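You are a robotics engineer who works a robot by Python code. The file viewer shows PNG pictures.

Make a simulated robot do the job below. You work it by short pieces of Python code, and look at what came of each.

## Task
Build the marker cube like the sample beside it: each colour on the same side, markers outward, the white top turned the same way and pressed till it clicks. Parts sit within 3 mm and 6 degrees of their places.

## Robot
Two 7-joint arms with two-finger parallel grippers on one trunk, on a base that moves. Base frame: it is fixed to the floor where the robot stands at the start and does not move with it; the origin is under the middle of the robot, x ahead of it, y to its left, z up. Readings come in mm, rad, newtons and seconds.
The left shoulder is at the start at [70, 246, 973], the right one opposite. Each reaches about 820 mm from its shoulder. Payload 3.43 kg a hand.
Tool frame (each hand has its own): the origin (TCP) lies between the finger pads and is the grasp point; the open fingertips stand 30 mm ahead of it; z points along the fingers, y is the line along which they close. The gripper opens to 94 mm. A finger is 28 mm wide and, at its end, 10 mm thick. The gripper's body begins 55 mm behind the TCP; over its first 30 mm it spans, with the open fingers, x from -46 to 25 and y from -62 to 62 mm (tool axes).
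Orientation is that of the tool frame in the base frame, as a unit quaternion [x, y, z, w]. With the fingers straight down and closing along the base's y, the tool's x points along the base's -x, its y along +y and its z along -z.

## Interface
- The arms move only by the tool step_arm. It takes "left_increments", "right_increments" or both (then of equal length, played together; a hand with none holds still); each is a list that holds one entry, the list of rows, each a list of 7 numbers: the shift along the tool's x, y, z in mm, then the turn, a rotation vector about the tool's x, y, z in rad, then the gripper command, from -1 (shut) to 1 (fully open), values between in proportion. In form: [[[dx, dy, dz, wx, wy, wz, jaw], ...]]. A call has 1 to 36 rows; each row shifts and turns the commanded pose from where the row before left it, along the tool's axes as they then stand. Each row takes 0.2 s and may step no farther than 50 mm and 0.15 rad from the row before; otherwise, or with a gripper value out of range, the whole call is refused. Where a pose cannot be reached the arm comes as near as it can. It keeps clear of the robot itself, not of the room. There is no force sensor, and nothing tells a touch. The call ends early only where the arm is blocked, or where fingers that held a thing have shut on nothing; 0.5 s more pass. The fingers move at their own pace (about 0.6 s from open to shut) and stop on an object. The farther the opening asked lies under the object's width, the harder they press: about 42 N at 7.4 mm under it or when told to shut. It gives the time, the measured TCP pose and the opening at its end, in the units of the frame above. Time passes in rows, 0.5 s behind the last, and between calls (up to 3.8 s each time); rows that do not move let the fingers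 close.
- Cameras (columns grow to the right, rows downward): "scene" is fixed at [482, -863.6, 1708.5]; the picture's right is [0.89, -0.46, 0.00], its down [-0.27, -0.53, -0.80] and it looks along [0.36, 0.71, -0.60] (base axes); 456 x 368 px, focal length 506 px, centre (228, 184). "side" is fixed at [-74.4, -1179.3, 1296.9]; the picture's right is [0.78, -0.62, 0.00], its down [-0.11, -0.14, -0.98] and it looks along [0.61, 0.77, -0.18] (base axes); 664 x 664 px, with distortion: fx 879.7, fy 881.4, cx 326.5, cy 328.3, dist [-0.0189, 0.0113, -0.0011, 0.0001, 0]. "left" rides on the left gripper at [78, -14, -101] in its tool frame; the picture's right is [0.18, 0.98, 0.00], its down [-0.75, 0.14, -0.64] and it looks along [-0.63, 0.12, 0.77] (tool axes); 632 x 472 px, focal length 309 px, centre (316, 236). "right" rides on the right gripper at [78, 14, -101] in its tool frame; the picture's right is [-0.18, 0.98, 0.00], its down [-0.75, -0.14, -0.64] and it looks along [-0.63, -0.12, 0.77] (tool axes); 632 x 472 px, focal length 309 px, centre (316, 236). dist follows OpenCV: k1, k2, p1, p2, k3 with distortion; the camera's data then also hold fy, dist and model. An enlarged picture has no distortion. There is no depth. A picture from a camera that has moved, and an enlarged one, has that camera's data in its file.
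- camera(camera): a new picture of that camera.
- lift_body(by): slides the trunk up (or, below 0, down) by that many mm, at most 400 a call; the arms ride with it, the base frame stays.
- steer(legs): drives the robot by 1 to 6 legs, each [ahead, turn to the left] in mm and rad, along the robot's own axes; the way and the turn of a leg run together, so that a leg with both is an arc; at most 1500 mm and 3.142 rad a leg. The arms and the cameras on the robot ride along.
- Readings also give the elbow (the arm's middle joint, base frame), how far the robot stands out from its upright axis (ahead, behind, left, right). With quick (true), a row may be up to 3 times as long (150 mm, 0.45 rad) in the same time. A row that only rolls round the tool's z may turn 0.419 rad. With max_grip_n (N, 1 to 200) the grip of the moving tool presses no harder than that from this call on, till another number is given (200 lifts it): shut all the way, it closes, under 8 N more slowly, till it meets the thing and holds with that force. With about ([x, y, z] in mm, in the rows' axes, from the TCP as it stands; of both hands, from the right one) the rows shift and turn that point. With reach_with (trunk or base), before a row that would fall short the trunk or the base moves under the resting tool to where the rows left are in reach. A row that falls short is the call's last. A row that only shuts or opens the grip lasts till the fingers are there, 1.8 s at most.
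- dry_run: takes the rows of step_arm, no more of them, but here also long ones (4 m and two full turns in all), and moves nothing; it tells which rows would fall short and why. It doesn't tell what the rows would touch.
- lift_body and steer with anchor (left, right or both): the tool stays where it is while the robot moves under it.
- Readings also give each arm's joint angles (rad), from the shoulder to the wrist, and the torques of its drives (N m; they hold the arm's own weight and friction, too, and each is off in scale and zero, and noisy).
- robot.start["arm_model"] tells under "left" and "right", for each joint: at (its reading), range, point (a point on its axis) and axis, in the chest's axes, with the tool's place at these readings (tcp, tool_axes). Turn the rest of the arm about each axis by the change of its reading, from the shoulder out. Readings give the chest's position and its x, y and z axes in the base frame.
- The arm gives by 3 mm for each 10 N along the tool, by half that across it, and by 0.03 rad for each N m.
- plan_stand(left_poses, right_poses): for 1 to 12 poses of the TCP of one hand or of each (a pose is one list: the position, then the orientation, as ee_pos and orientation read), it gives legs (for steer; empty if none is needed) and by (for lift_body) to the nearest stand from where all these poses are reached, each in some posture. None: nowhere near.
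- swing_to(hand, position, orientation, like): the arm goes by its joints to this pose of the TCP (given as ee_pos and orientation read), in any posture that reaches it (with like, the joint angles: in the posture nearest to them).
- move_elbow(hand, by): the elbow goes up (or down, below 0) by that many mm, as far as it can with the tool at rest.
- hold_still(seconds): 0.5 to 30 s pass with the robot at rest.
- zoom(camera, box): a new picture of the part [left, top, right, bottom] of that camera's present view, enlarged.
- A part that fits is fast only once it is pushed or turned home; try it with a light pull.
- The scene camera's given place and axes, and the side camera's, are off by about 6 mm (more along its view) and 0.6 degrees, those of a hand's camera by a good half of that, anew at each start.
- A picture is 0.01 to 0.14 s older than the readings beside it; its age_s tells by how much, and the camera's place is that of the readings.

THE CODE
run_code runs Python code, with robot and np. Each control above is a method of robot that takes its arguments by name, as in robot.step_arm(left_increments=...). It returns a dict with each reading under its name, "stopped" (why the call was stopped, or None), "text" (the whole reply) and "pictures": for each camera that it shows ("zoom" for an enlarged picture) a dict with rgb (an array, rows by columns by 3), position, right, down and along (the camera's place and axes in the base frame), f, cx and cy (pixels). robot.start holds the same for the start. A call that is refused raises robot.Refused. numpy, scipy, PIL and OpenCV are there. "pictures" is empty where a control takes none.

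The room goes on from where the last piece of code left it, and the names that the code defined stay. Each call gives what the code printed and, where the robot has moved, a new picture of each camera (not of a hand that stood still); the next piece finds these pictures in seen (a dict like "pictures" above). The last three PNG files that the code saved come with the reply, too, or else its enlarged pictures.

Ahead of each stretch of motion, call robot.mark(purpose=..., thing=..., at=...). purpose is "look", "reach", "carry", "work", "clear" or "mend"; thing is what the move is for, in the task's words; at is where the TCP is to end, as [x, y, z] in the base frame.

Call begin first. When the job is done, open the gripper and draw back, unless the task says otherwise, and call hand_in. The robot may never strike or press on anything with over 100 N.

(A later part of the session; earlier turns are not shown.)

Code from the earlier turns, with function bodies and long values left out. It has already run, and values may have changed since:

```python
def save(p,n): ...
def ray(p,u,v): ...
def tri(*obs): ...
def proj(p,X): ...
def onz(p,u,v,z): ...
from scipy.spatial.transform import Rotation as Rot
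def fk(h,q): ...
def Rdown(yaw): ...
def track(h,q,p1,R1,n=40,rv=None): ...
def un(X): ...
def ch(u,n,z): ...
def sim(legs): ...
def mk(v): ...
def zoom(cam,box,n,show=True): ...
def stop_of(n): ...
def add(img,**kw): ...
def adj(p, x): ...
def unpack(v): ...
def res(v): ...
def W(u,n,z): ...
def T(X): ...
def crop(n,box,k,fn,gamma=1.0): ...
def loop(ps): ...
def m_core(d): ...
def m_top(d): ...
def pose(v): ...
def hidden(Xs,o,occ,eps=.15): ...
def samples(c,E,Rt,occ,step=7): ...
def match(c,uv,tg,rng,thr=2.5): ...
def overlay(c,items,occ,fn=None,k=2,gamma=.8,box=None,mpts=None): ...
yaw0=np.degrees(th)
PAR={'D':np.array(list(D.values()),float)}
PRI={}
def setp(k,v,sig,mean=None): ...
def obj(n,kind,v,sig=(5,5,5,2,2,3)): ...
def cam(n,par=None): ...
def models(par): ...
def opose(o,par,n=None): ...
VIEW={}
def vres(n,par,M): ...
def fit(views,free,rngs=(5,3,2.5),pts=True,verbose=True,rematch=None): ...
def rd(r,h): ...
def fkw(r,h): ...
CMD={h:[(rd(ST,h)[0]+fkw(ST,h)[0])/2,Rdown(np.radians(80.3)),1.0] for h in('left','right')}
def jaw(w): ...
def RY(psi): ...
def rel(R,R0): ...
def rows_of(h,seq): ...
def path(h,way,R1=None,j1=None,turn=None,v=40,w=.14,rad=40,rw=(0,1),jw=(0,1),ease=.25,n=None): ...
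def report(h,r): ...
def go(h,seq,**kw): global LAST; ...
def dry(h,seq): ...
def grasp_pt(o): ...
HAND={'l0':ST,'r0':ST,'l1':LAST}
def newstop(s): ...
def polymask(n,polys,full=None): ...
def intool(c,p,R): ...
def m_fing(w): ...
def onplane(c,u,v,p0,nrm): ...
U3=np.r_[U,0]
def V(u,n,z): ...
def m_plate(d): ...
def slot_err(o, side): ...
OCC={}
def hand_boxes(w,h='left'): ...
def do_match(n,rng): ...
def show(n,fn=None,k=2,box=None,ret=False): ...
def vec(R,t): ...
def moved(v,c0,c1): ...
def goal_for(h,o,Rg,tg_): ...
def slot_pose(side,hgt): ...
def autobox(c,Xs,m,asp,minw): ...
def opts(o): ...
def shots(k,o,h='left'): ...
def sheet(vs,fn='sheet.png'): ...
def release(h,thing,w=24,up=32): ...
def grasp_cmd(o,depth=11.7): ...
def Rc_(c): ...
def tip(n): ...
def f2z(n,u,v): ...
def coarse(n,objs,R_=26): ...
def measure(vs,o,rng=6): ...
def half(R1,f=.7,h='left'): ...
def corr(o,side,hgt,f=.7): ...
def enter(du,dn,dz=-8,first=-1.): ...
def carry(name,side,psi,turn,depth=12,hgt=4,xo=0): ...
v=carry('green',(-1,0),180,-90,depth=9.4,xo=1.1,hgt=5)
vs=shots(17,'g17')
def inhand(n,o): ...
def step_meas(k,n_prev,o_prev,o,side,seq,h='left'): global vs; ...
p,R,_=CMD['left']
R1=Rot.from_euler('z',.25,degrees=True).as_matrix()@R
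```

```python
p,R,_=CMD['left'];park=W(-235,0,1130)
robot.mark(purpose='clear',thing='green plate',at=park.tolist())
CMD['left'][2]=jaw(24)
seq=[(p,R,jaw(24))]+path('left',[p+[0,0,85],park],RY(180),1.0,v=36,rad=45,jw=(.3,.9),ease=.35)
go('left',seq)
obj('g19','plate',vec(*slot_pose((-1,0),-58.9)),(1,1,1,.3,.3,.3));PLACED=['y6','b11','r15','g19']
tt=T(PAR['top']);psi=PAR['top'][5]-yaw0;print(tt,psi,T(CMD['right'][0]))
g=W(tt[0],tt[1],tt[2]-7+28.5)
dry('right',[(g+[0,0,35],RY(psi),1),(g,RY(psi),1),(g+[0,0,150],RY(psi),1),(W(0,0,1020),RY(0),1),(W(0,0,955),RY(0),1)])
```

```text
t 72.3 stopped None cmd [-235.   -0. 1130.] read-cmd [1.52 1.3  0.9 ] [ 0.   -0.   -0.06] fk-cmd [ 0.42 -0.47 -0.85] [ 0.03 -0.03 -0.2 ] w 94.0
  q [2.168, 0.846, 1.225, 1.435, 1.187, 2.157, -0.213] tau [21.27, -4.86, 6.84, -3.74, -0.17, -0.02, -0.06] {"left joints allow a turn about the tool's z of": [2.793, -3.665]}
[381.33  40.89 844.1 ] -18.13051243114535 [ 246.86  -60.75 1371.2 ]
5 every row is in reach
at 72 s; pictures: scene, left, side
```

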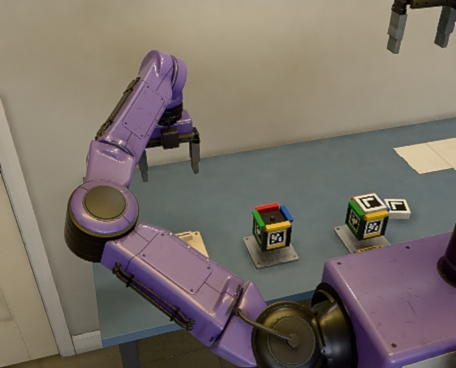

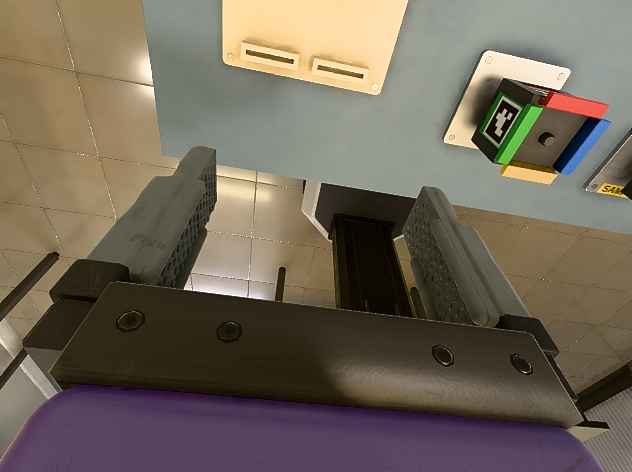

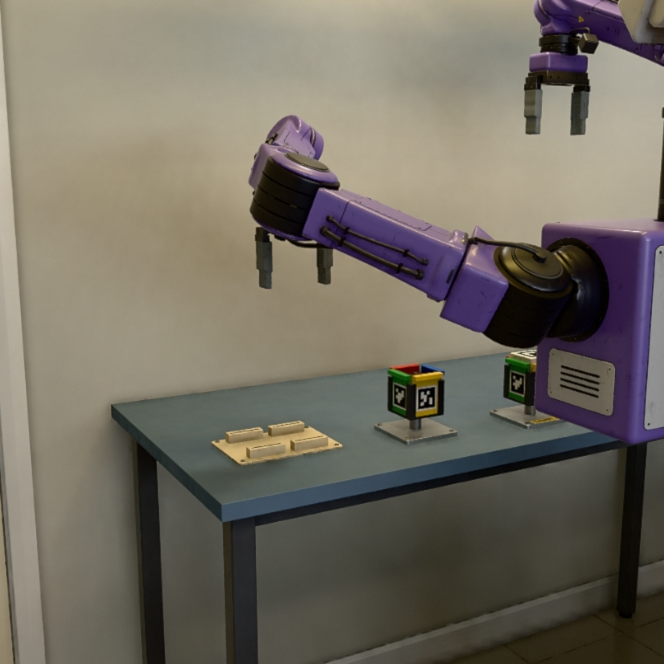

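```python
def shots2(k,objs,occ=None,cams_=('left','right','side','scene'),m=5):
    k=str(k);Xs=np.vstack([opts(o) for o in objs]);out=[]
    for s in('l'+k,'r'+k):setp('st_'+s,np.zeros(6),[1.5,1.5,1.5,.15,.15,.15]);HAND[s]=LAST
    for cn,n in(('left','l'+k+'_c'),('right','r'+k+'_c'),('side','si_'+k),('scene','sc_'+k)):
        if cn not in cams_:continue
        c=robot.camera(camera=cn)['pictures'][cn];H,Wd=c['rgb'].shape[:2];x=PAR['cam_'+cn];c=adj(c,np.r_[x[:3],np.radians(x[3:])])
        zoom(cn,autobox(c,Xs,m,Wd/H,Wd/6),n,False);VIEW[n]=list(objs);out.append(n);OCC[n]=[] if occ is None else [(occ[0],occ[1][[0,3,4,5,6]] if cn=='right' else occ[1])]
    return out
vs=shots2(20,['core']+PLACED)
for n in vs[:2]:coarse(n,VIEW[n]);fit([n],['st_'+stop_of(n)],rngs=(6,3),verbose=False)
fit(vs,['st_l20','st_r20']+PLACED,rngs=(3,2.5))
for o,s in zip(PLACED,[(0,-1),(1,0),(0,1),(-1,0)]):slot_err(o,s)
robot.mark(purpose='reach',thing='white top',at=g.tolist())
seq=path('right',[g+[0,0,170],g+[0,0,24]],RY(psi),jaw(78),v=45,rad=70,rw=(0,.8),ease=.3);dry('right',seq)
go('right',seq)
newstop('r21');PRI['st_r21']=(np.zeros(6),np.array([2,2,2,.15,.15,.15]))
zoom('right',[180,70,480,294],'r21_t');zoom('scene',[355,165,435,235],'sc_21')
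```

```text
l20_c:909/0.47 r20_c:789/0.47 si_20:797/0.25 sc_20:553/0.26
st_l20 [-2.47 -0.36  0.7   0.18 -0.1  -0.11] +- [0.36 0.37 0.28 0.05 0.05 0.05]
st_r20 [ 1.76  0.37 -0.15  0.1   0.04  0.05] +- [0.68 0.5  0.47 0.05 0.06 0.06]
y6 [ -0.3  -32.8  935.83] [ -0.37   0.02 179.92] +- [0.07 0.05 0.04 0.08 0.09 0.1 ]
b11 [ 31.33  -0.66 935.72] [  0.1    0.05 -89.85] +- [0.07 0.07 0.07 0.09 0.11 0.12]
r15 [ -0.53  30.69 935.75] [ 0.07  0.05 -0.15] +- [0.1  0.06 0.07 0.1  0.16 0.1 ]
g19 [-31.99  -1.35 935.87] [ 0.21  0.05 89.95] +- [0.05 0.06 0.05 0.07 0.09 0.09]
bottom err [ -0.04   0.07 -58.85] top err [-0.07 -0.4  14.35] rot err [ 0.37 -0.02 -0.1 ]
bottom err [  0.29   0.4  -58.97] top err [ 0.16  0.34 14.23] rot err [ 0.05 -0.1   0.14]
bottom err [ -0.35   0.38 -58.93] top err [-0.29  0.29 14.27] rot err [ 0.07  0.05 -0.17]
bottom err [ -0.62  -0.42 -58.82] top err [-0.35 -0.35 14.38] rot err [-0.05  0.21 -0.06]
15 every row is in reach
t 75.9 stopped None cmd [381.33  40.89 889.6 ] read-cmd [-0.7   0.79 -1.2 ] [0.   0.   0.21] fk-cmd [-1.13 -0.21 -2.69] [-0.01 -0.07  0.27] w 78.4
  q [2.192, 0.305, 0.127, 1.381, -0.119, -0.984, 0.668] tau [18.04, -1.5, 1.94, -5.43, -0.13, -0.04, 0.07] {"right joints allow a turn about the tool's z of": [2.967, -4.189]}
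at 76 s; pictures: scene, right, side, r21_t.png, sc_21.png
```

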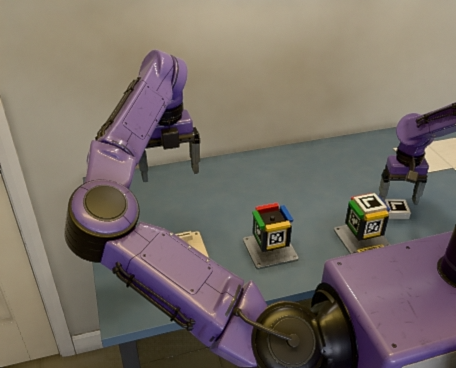

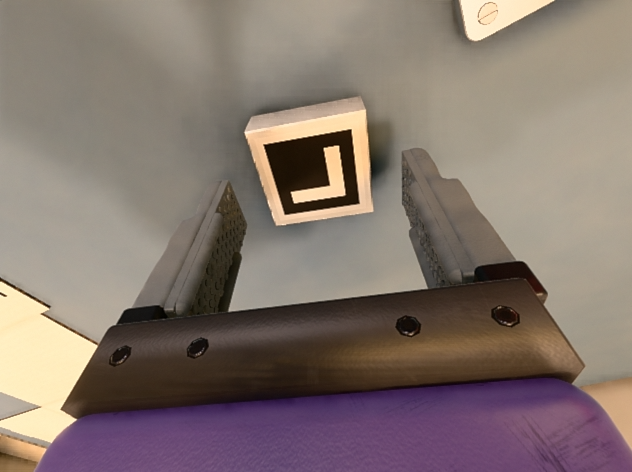

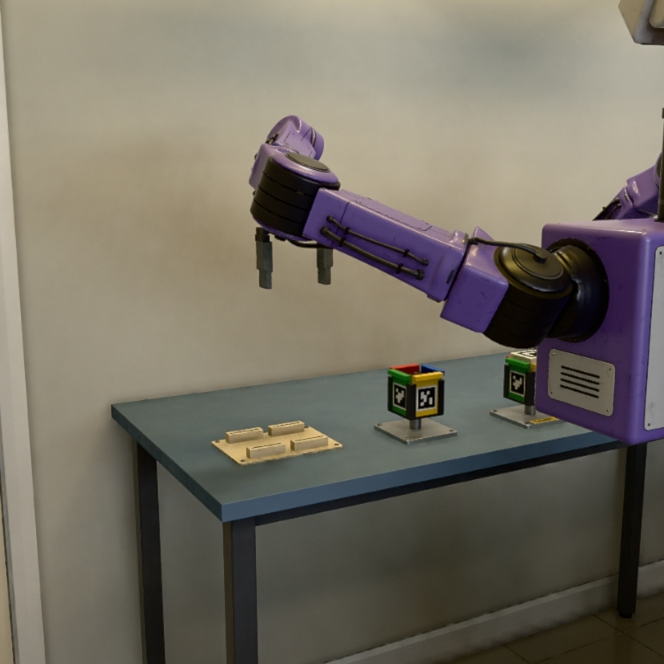

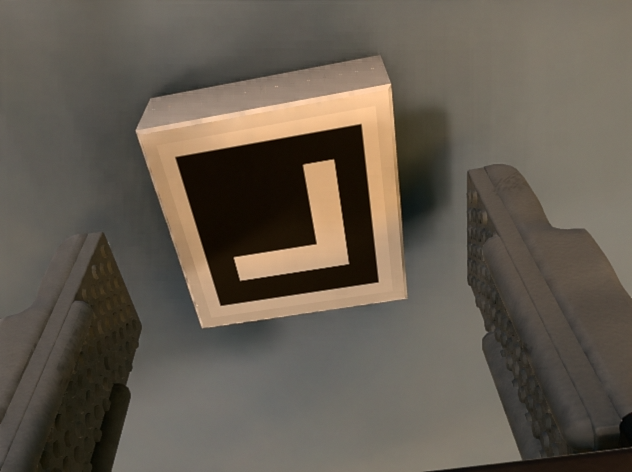

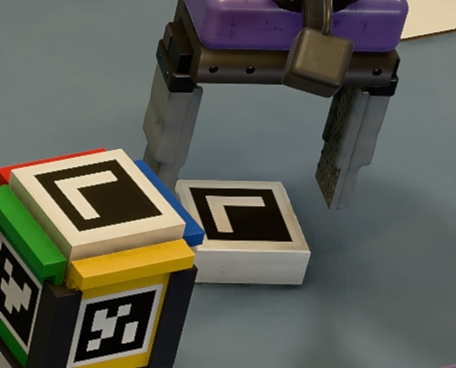

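```python
VIEW['r21_t']=['top'];OCC['r21_t']=[]
coarse('r21_t',['top']);fit(['r21_t'],['st_r21'],rngs=(6,3,2.5))
c=cam('r21_t')
for a,b in[((102,232),(331,208)),((141,328),(316,177))]:x,e=tri((c,*a),(cam('sc_21'),*b));print(T(x),e)
Rt,t_=pose(PAR['top'])
for z in(857,859,861):
    q=[Rt.T@(onz(c,*uv,z)-t_) for uv in[(102,232),(141,328),(468,171),(468,272)]];print(z,*q)
print(proj(cam('r21_t'),PAR['pt_samp RL']+91.8*U3),f2z('r21_t',487.5,13))
print(intool(c,*rd(LAST,'right'))[0]);show('r21_t')
```

```text
r21_t:248/0.26
st_r21 [ 0.52  0.44 -0.24  0.02  0.02  0.01] +- [0.4  0.34 0.18 0.11 0.13 0.1 ]
[413.47  15.23 861.55] [0.3, 0.3]
[424.08  43.27 857.89] [0.0, 0.0]
857 [ 40.1  -12.08  12.9 ] [40.22 16.21 12.9 ] [-42.36 -12.16  12.9 ] [-42.28  13.89  12.9 ]
859 [ 39.27 -13.09  14.9 ] [39.39 14.78 14.9 ] [-41.94 -13.17  14.9 ] [-41.87  12.49  14.9 ]
861 [ 38.43 -14.09  16.9 ] [38.55 13.34 16.9 ] [-41.53 -14.17  16.9 ] [-41.45  11.09  16.9 ]
[ 649.36 -120.78] (np.float64(647.8532169414807), np.float64(-120.0645328160362))
[  78.77   14.28 -100.33]
at 76 s; pictures: o_r21_t.png
```

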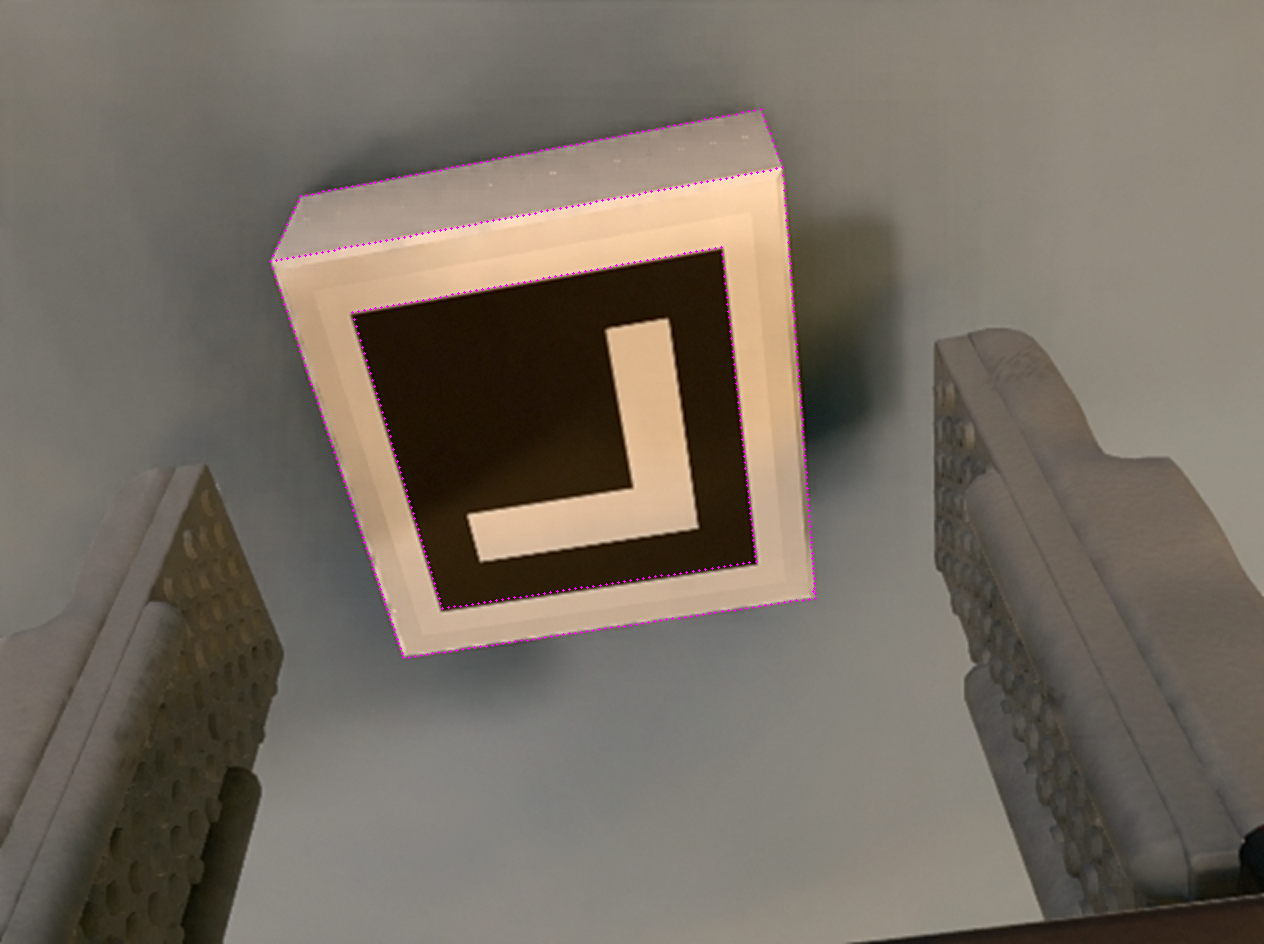

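```python
TIPR=Rc_(c).T@(t_+Rt@[-1.4,0,15.9]-c['position'])
def tipr(n):c=cam(n);return c['position']+Rc_(c)@TIPR
g=CMD['right'][0]+Rt@[1.2,0,-23.2]
go('right',path('right',[g],j1=jaw(68),v=10))
newstop('r22');PRI['st_r22']=(np.zeros(6),np.array([2,2,2,.15,.15,.15]))
zoom('right',[180,70,480,294],'r22_t',False);zoom('scene',[355,175,435,240],'sc_22')
VIEW['r22_t']=['top'];OCC['r22_t']=[]
coarse('r22_t',['top']);fit(['r22_t'],['st_r22'],rngs=(6,3,2.5));print(Rt.T@(tipr('r22_t')-t_));show('r22_t',k=1)
```

```text
t 76.9 stopped None cmd [382.47  40.51 866.4 ] read-cmd [-0.01  2.31 -0.6 ] [-0.09 -0.08  0.21] fk-cmd [-1.29  0.56 -1.79] [ 0.02 -0.02  0.18] w 68.4
  q [2.138, 0.302, 0.127, 1.36, -0.127, -0.942, 0.651] tau [17.94, -0.85, 1.04, -4.99, -0.15, -0.06, 0.06] {"right joints allow a turn about the tool's z of": [2.967, -4.189]}
r22_t:279/0.49
st_r22 [-0.74  0.02  0.76  0.01  0.04 -0.02] +- [0.34 0.28 0.14 0.1  0.13 0.09]
[-0.7   0.27 -6.82]
at 77 s; pictures: scene, right, side, sc_22.png, o_r22_t.png
```

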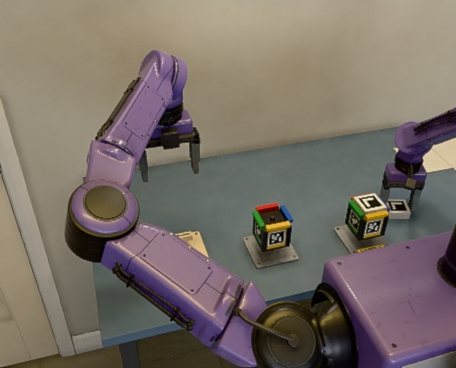

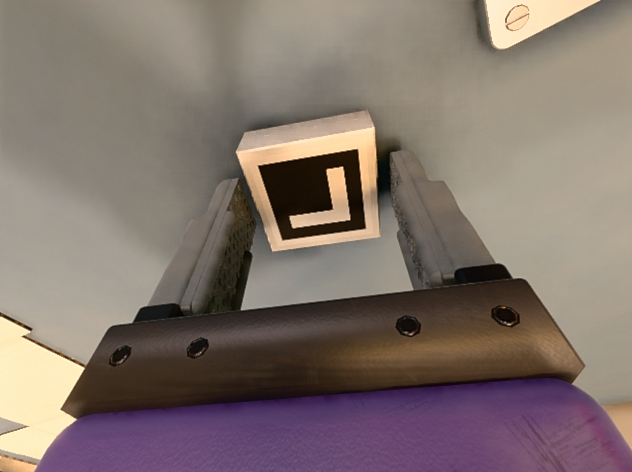

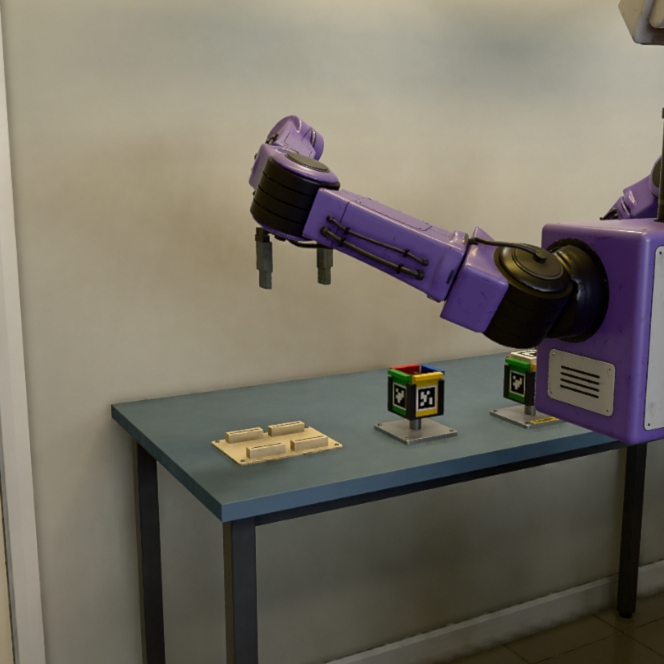

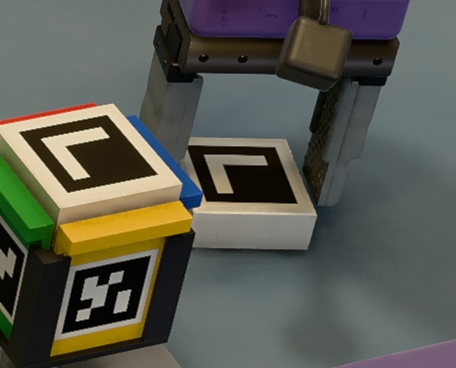

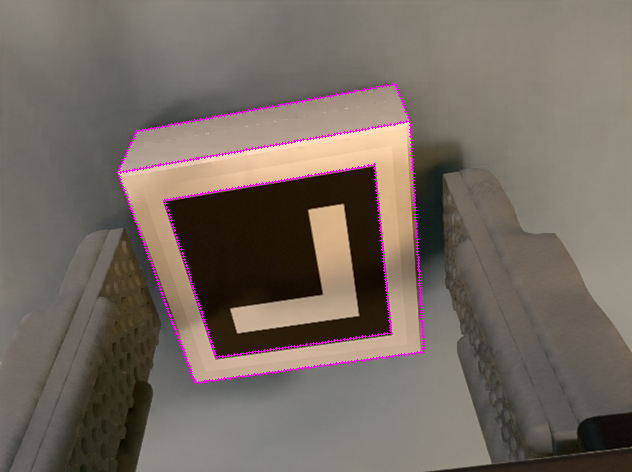

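```python
p,R,_=CMD['right'];go('right',[(p,R,-1.)])
assert 53<LAST['right_gripper_width']<59
cc=T(PAR['core']);Rg=pose(PAR['core'])[0];SEAT=PAR['core'][:3]+[0,0,PAR['stop'][2]-PAR['score'][2]];print(T(SEAT))
obj('t22','top',np.r_[t_+Rt@[-.7,0,0],PAR['top'][3:]]);c0=list(CMD['right'])
p1,R1=goal_for('right','t22',Rg,SEAT+[0,0,14.3+7])
robot.mark(purpose='carry',thing='white top',at=(p1-[0,0,18]).tolist())
seq=path('right',[np.r_[p[:2],1035],np.r_[p1[:2],1035],p1],R1,v=34,rad=60,rw=(.15,.85),ease=.3);dry('right',seq)
go('right',seq)
obj('t23','top',moved(PAR['t22'],c0,CMD['right']),(3,3,3,.7,.7,.7))
def tshots(k,o):
    R,t=pose(PAR[o]);return shots2(k,['core']+PLACED+[o],((CMD['right'][1],t+[0,0,22.5]),hand_boxes(57.5,'right')))
vs=tshots(23,'t23');sheet(vs)
```

```text
t 77.7 stopped None cmd [382.47  40.51 866.4 ] read-cmd [ 0.05  2.52 -0.6 ] [-0.09 -0.08  0.21] fk-cmd [-1.13  1.15 -1.72] [-0.08 -0.03  0.16] w 56.2
  q [2.136, 0.302, 0.127, 1.358, -0.126, -0.944, 0.651] tau [17.93, -1.47, 1.91, -5.33, -0.13, -0.05, 0.08] {"right joints allow a turn about the tool's z of": [2.967, -4.189]}
[ -0.23  -1.   945.02]
22 every row is in reach
t 82.6 stopped None cmd [  1.67  -1.   988.62] read-cmd [-1.48  1.28 -2.02] [0.07 0.09 0.01] fk-cmd [-1.71  0.71 -2.08] [ 0.16 -0.02  0.02] w 56.2
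  q [2.192, -0.264, 0.661, 1.091, -0.037, -1.377, 1.18] tau [15.99, 5.52, 1.94, -6.51, -0.04, -0.15, 0.12] {"right joints allow a turn about the tool's z of": [0.524, -5.061]}
at 83 s; pictures: scene, right, side, sheet.png
```

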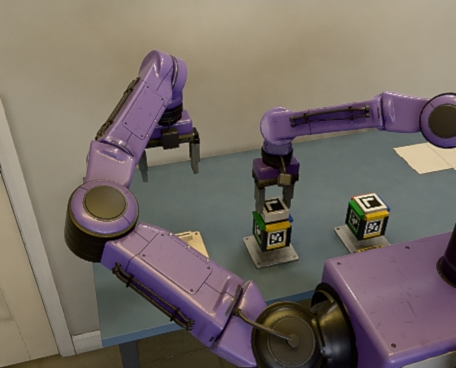

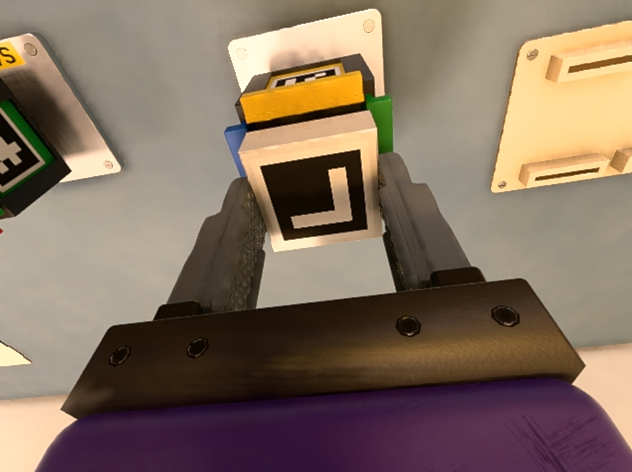

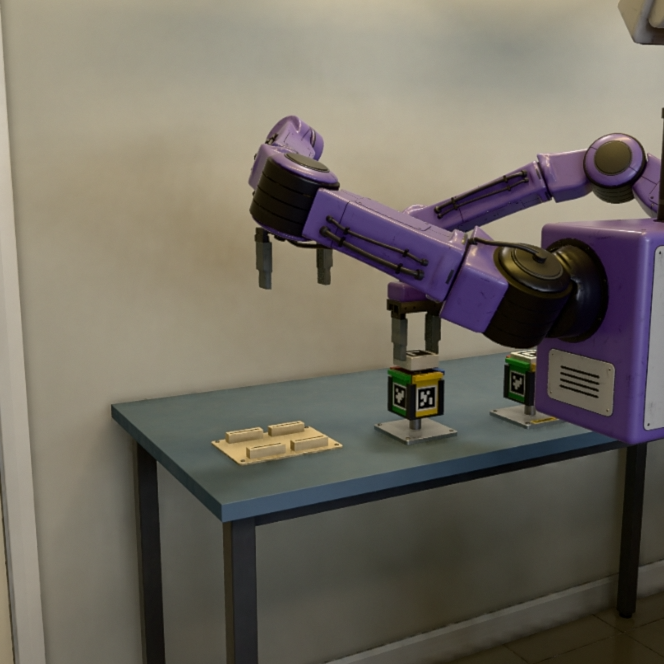

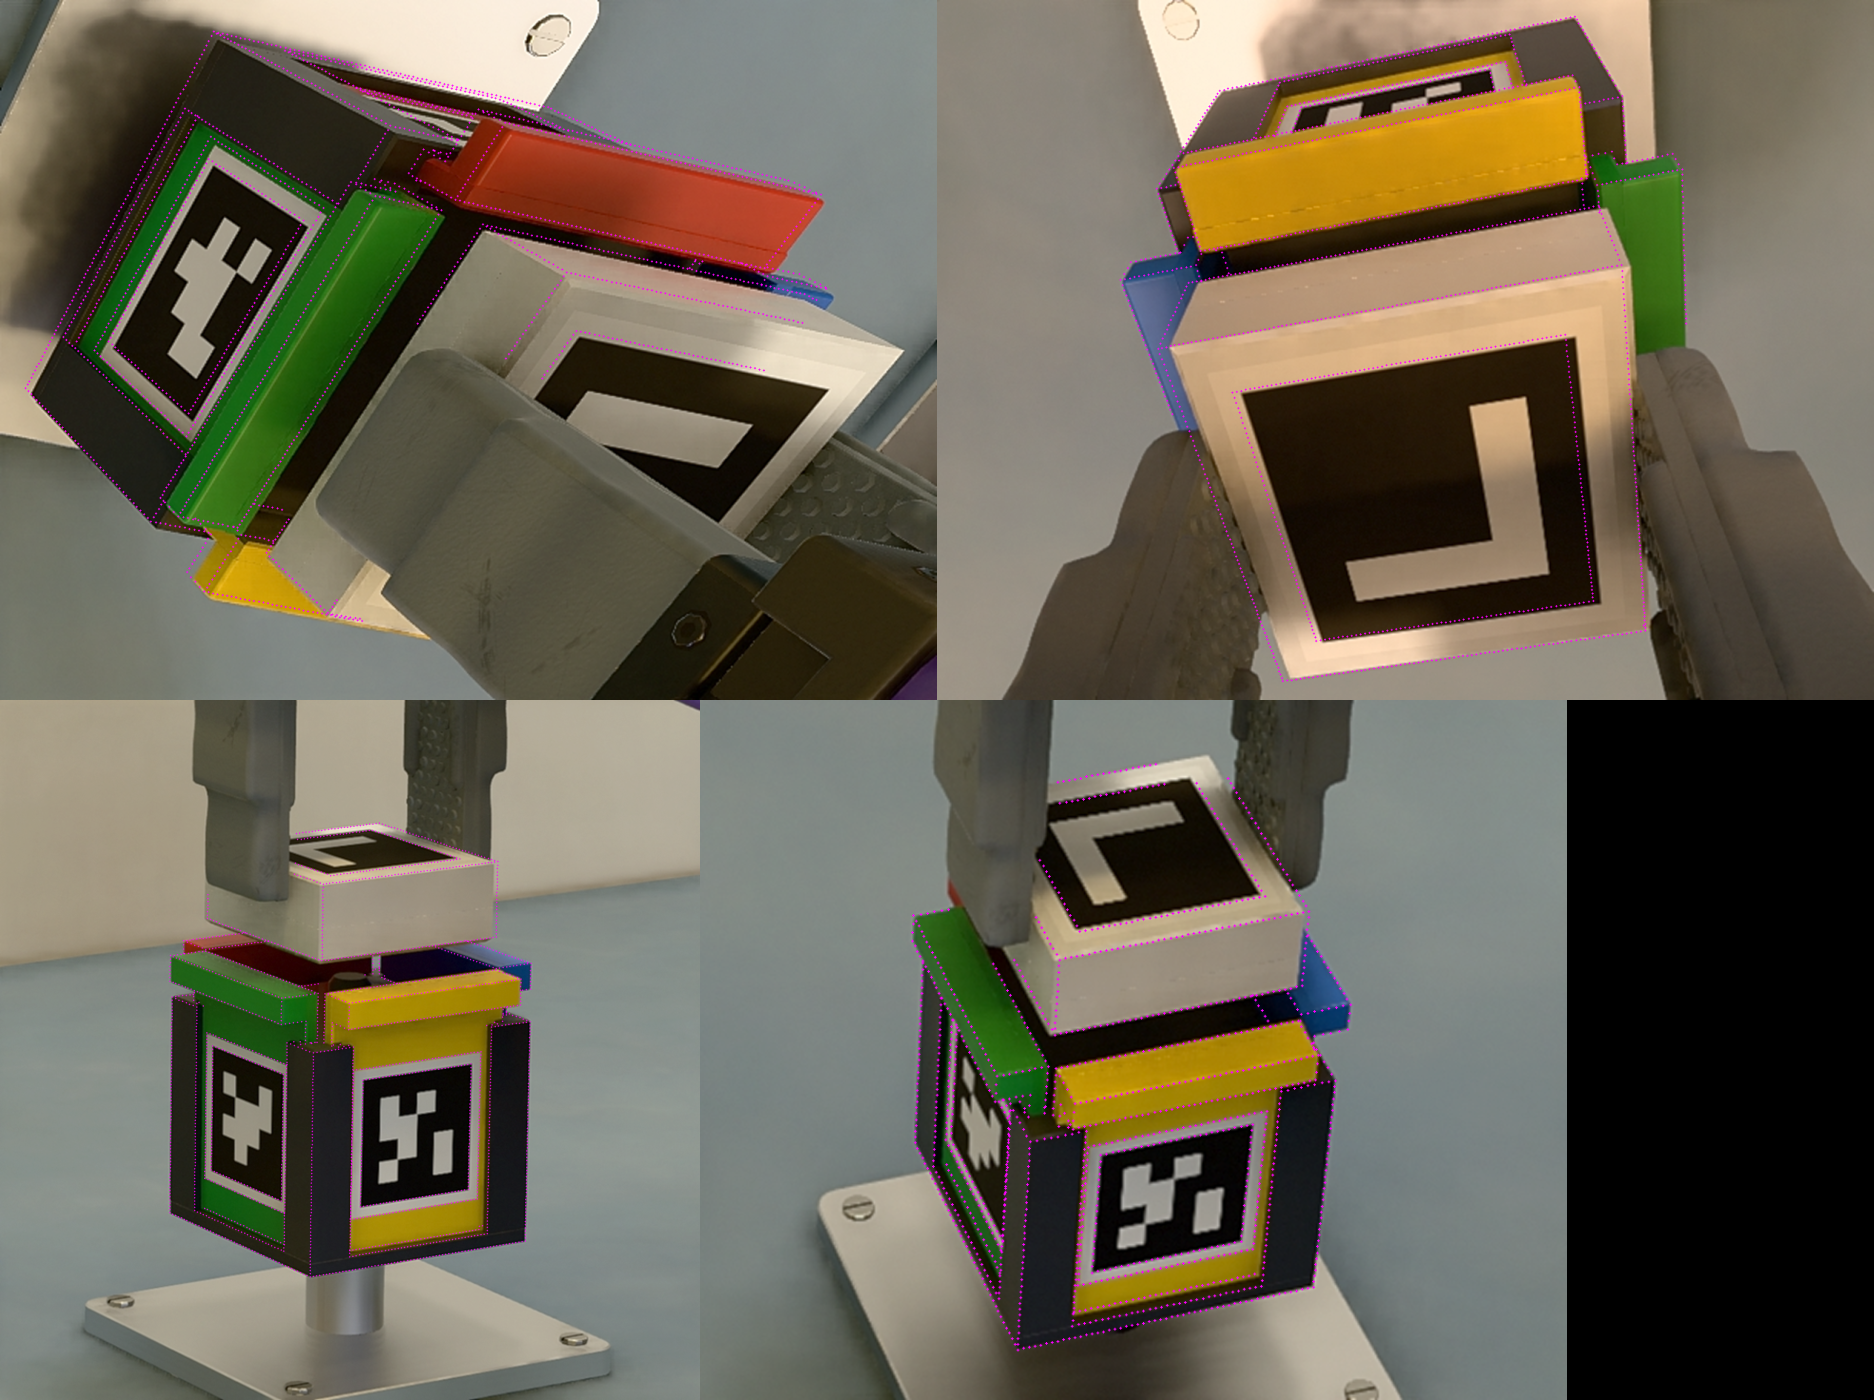

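```python
def terr(o,n):
    R,t=pose(PAR[o]);e=T(t)-T(SEAT);print('top err',e,'rot',rel(R,Rg),'tip in top',R.T@(tipr(n)-t),'cmd-top z',CMD['right'][0][2]-t[2]);return e
measure(vs,'t23',4);e=terr('t23',vs[1]);sheet(vs);crop('si_23',(150,100,520,330),3,'a.png',.8)
```

```text
l23_c:821/0.26 r23_c:594/0.29 si_23:884/0.25 sc_23:512/0.26
st_l23 [-0.48 -0.65  0.28  0.15 -0.05  0.04] +- [0.39 0.31 0.27 0.04 0.05 0.05]
st_r23 [-0.   -0.16 -0.25 -0.02 -0.03  0.  ] +- [0.24 0.12 0.14 0.04 0.08 0.05]
t23 [ -1.34  -0.95 966.36] [ 0.14  0.   -0.11] +- [0.06 0.04 0.05 0.08 0.12 0.08]
g19 [-31.91  -1.33 935.69] [ 0.2   0.06 90.01] +- [0.06 0.06 0.06 0.08 0.09 0.1 ]
top err [-1.1   0.05 21.34] rot [ 0.14  0.   -0.13] tip in top [ 0.2   0.3  -7.67] cmd-top z 22.25861597714254
at 83 s; pictures: sheet.png, a.png
```

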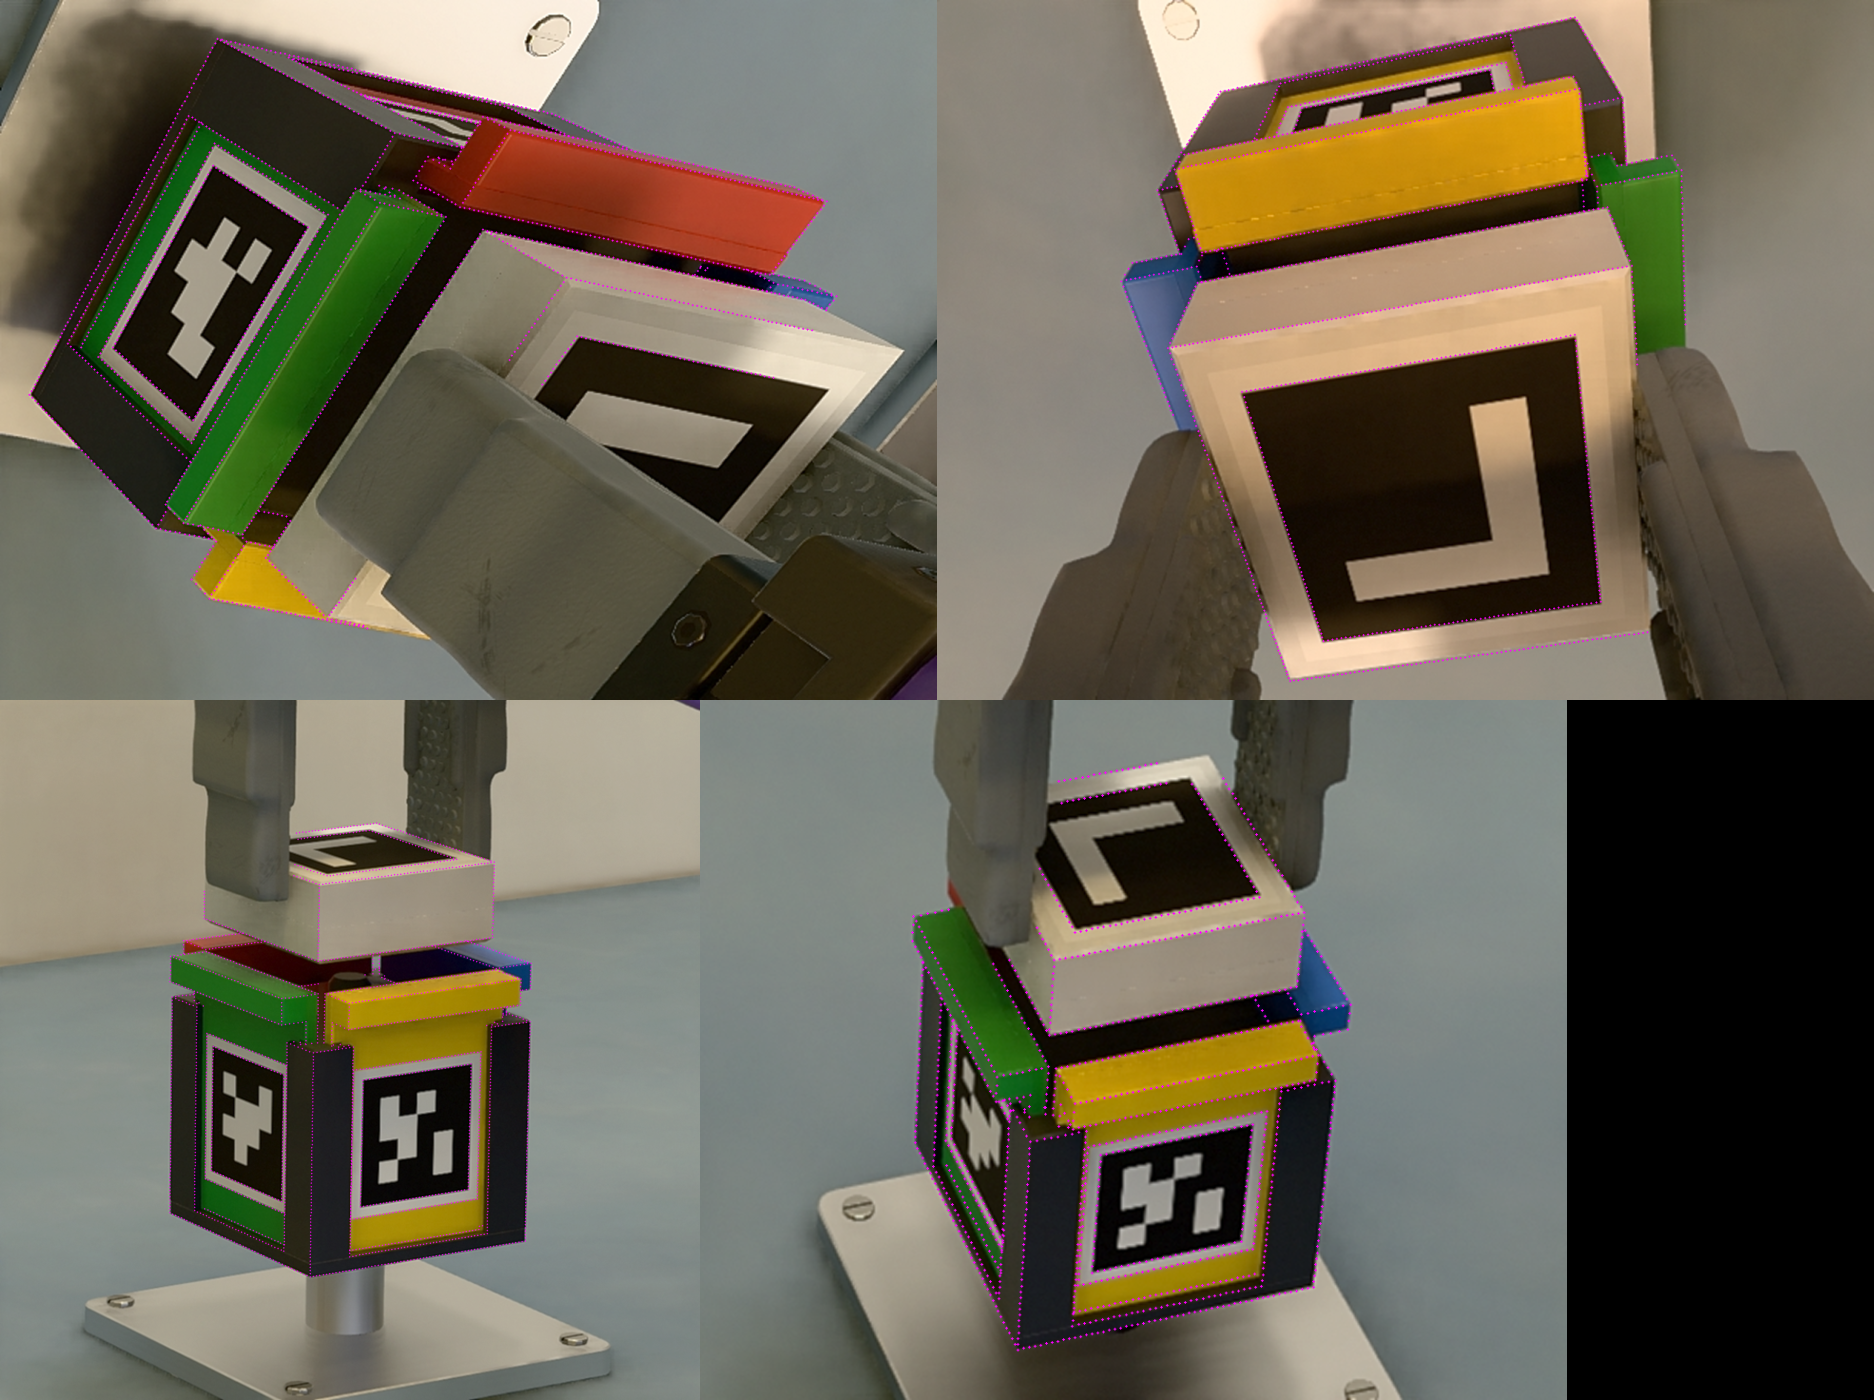

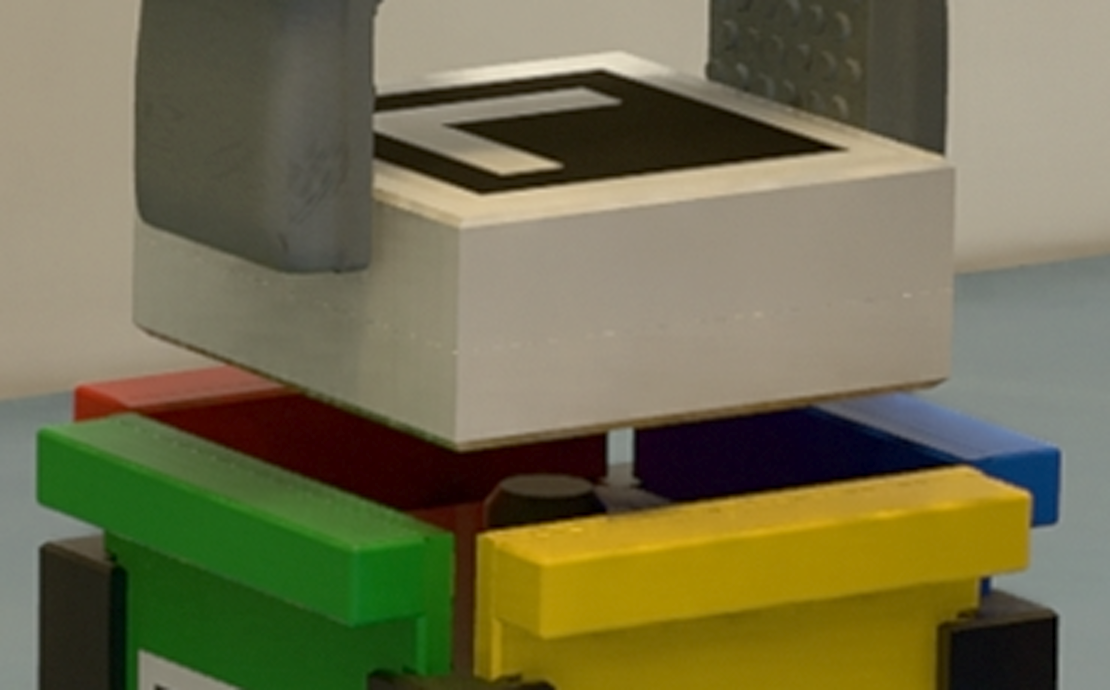

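```python
def tstep(k,kp,seq):
    global vs
    o,op='t%d'%k,'t%d'%kp
    c0=list(CMD['right']);Rh,t_h=inhand('r%d_c'%kp,op);go('right',seq)
    v=moved(PAR[op],c0,CMD['right']);v[2]=max(v[2],SEAT[2]);obj(o,'top',v,(3,3,3,.7,.7,.7));vs=tshots(k,o)
    for n in vs[:2]:
        keep=VIEW[n];OCC[n].append((pose(PAR[o]),models(PAR)['top'][1]+np.array([[-1.5],[3]])));VIEW[n]=keep[:-1]
        coarse(n,VIEW[n]);fit([n],['st_'+stop_of(n)],rngs=(8,5,3),verbose=False);VIEW[n]=keep;OCC[n].pop()
    c=cam(vs[1]);obj(o,'top',vec(Rc_(c)@Rh,c['position']+Rc_(c)@t_h),(3,3,3,.7,.7,.7));print('if unslipped:');terr(o,vs[1])
    fit(vs,[o],rngs=(6,4),verbose=False);fit(vs,[o,'st_l%d'%k,'st_r%d'%k],rngs=(3,2.5));e=terr(o,vs[1]);sheet(vs);return e
p,R,_=CMD['right']
e=tstep(24,23,[(p+V(1.0,0,z),R,-1.) for z in(-3,-6.5,-9.5,-12.3)])
```

```text
t 83.8 stopped None cmd [  2.67  -1.   976.32] read-cmd [-1.26 -0.43 -0.12] [0.07 0.09 0.01] fk-cmd [-1.12 -0.35 -0.09] [ 0.14  0.09 -0.08] w 56.2
  q [2.183, -0.264, 0.651, 1.108, -0.049, -1.344, 1.171] tau [16.77, 5.81, 2.38, -6.13, -0.15, -0.06, 0.05] {"right joints allow a turn about the tool's z of": [0.524, -4.887]}
if unslipped:
top err [ 0.99 -0.78 10.78] rot [ 0.1  -0.01 -0.17] tip in top [ 0.2   0.3  -7.67] cmd-top z 20.523343189487832
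l24_c:785/0.27 r24_c:617/0.35 si_24:827/0.25 sc_24:519/0.25
t24 [  0.83  -1.83 956.09] [ 0.21  0.18 -0.13] +- [0.05 0.04 0.06 0.1  0.16 0.08]
st_l24 [-0.55 -0.48  0.41  0.17 -0.04  0.05] +- [0.36 0.29 0.25 0.04 0.05 0.04]
st_r24 [ 0.72  1.35  0.57  0.09 -0.01  0.01] +- [0.22 0.11 0.12 0.04 0.07 0.05]
top err [ 1.06 -0.83 11.07] rot [ 0.21  0.18 -0.15] tip in top [ 0.15  0.32 -7.97] cmd-top z 20.227123785219533
at 84 s; pictures: scene, right, side, sheet.png
```

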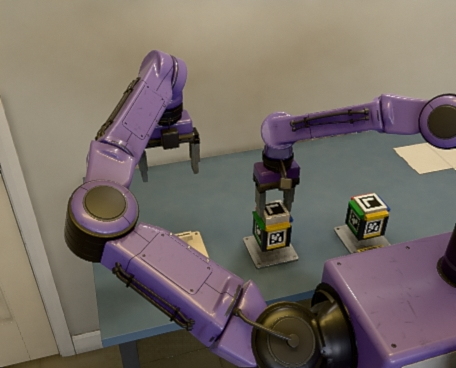

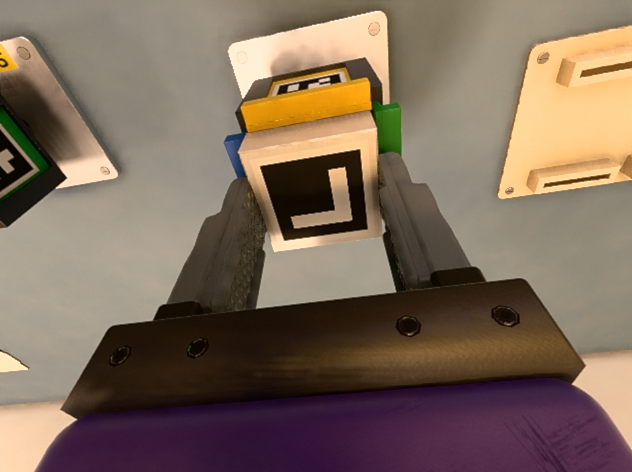

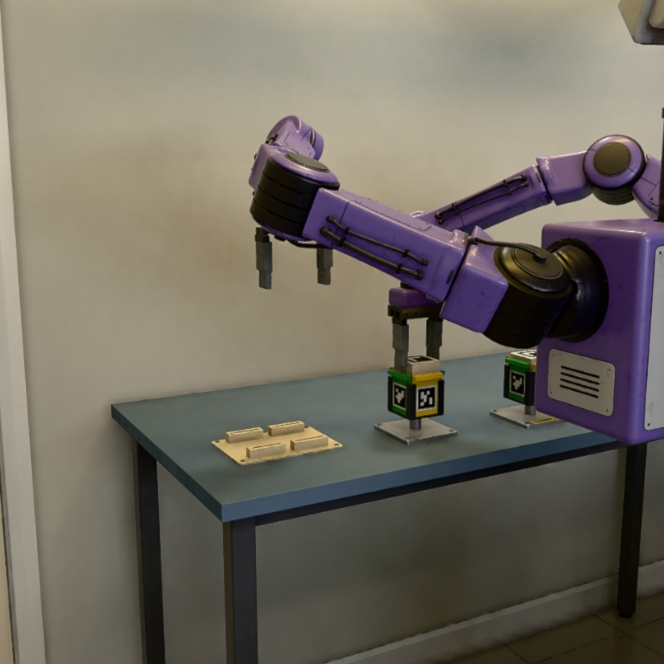

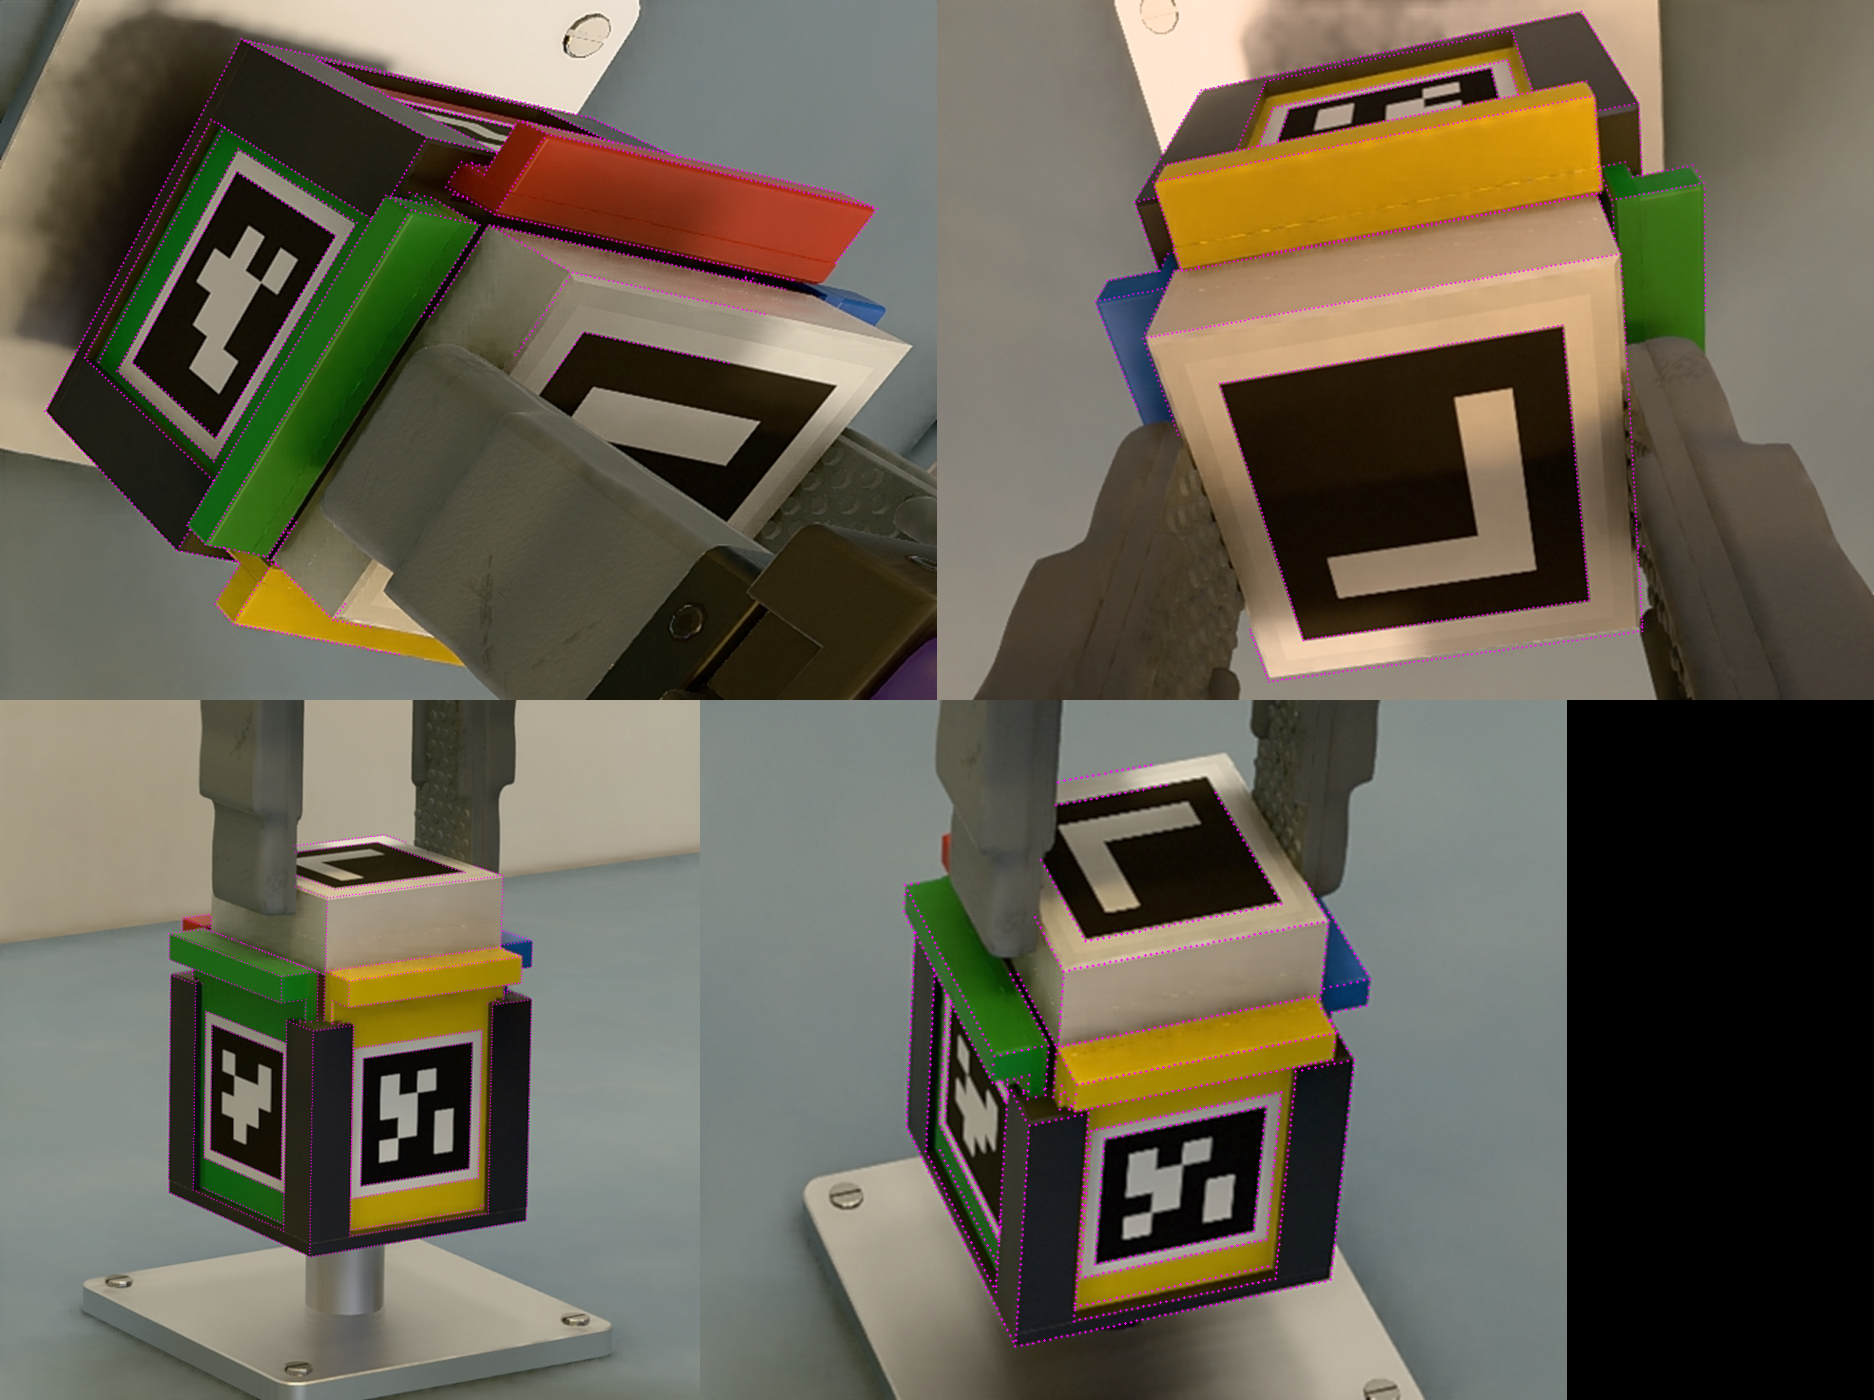

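```python
p,R,_=CMD['right'];robot.mark(purpose='work',thing='white top',at=(p+V(-.7,.5,-10)).tolist())
e=tstep(25,24,[(p+V(-.7,.5,z),R,-1.) for z in(-1.5,-4,-6.5,-9,-11.5,-13.5)])
```

```text
t 85.3 stopped None cmd [  1.97  -0.5  962.82] read-cmd [-1.72 -0.12  2.78] [-0.   -0.    0.01] fk-cmd [-2.52 -0.75  1.37] [-0.02 -0.03  0.08] w 56.2
  q [2.155, -0.276, 0.639, 1.093, -0.056, -1.33, 1.162] tau [14.1, 4.81, 0.81, -5.91, -0.3, -0.19, 0.07] {"right joints allow a turn about the tool's z of": [0.524, -4.712]}
if unslipped:
top err [ 0.06 -0.01  0.09] rot [ 0.13  0.15 -0.1 ] tip in top [ 0.15  0.32 -7.97] cmd-top z 17.713548023742078
l25_c:736/0.27 r25_c:650/0.37 si_25:788/0.25 sc_25:527/0.25
t25 [ -0.22  -0.99 944.99] [-0.09  0.16 -0.11] +- [0.06 0.04 0.06 0.12 0.16 0.09]
st_l25 [-1.23  0.09  1.02  0.15 -0.02 -0.02] +- [0.37 0.29 0.25 0.04 0.05 0.05]
st_r25 [ 0.4   0.4  -0.04  0.16 -0.05  0.04] +- [0.23 0.11 0.09 0.04 0.08 0.05]
top err [ 0.02  0.   -0.03] rot [-0.09  0.16 -0.13] tip in top [ 0.2   0.26 -7.44] cmd-top z 17.83156002107023
at 85 s; pictures: scene, right, side, sheet.png
```

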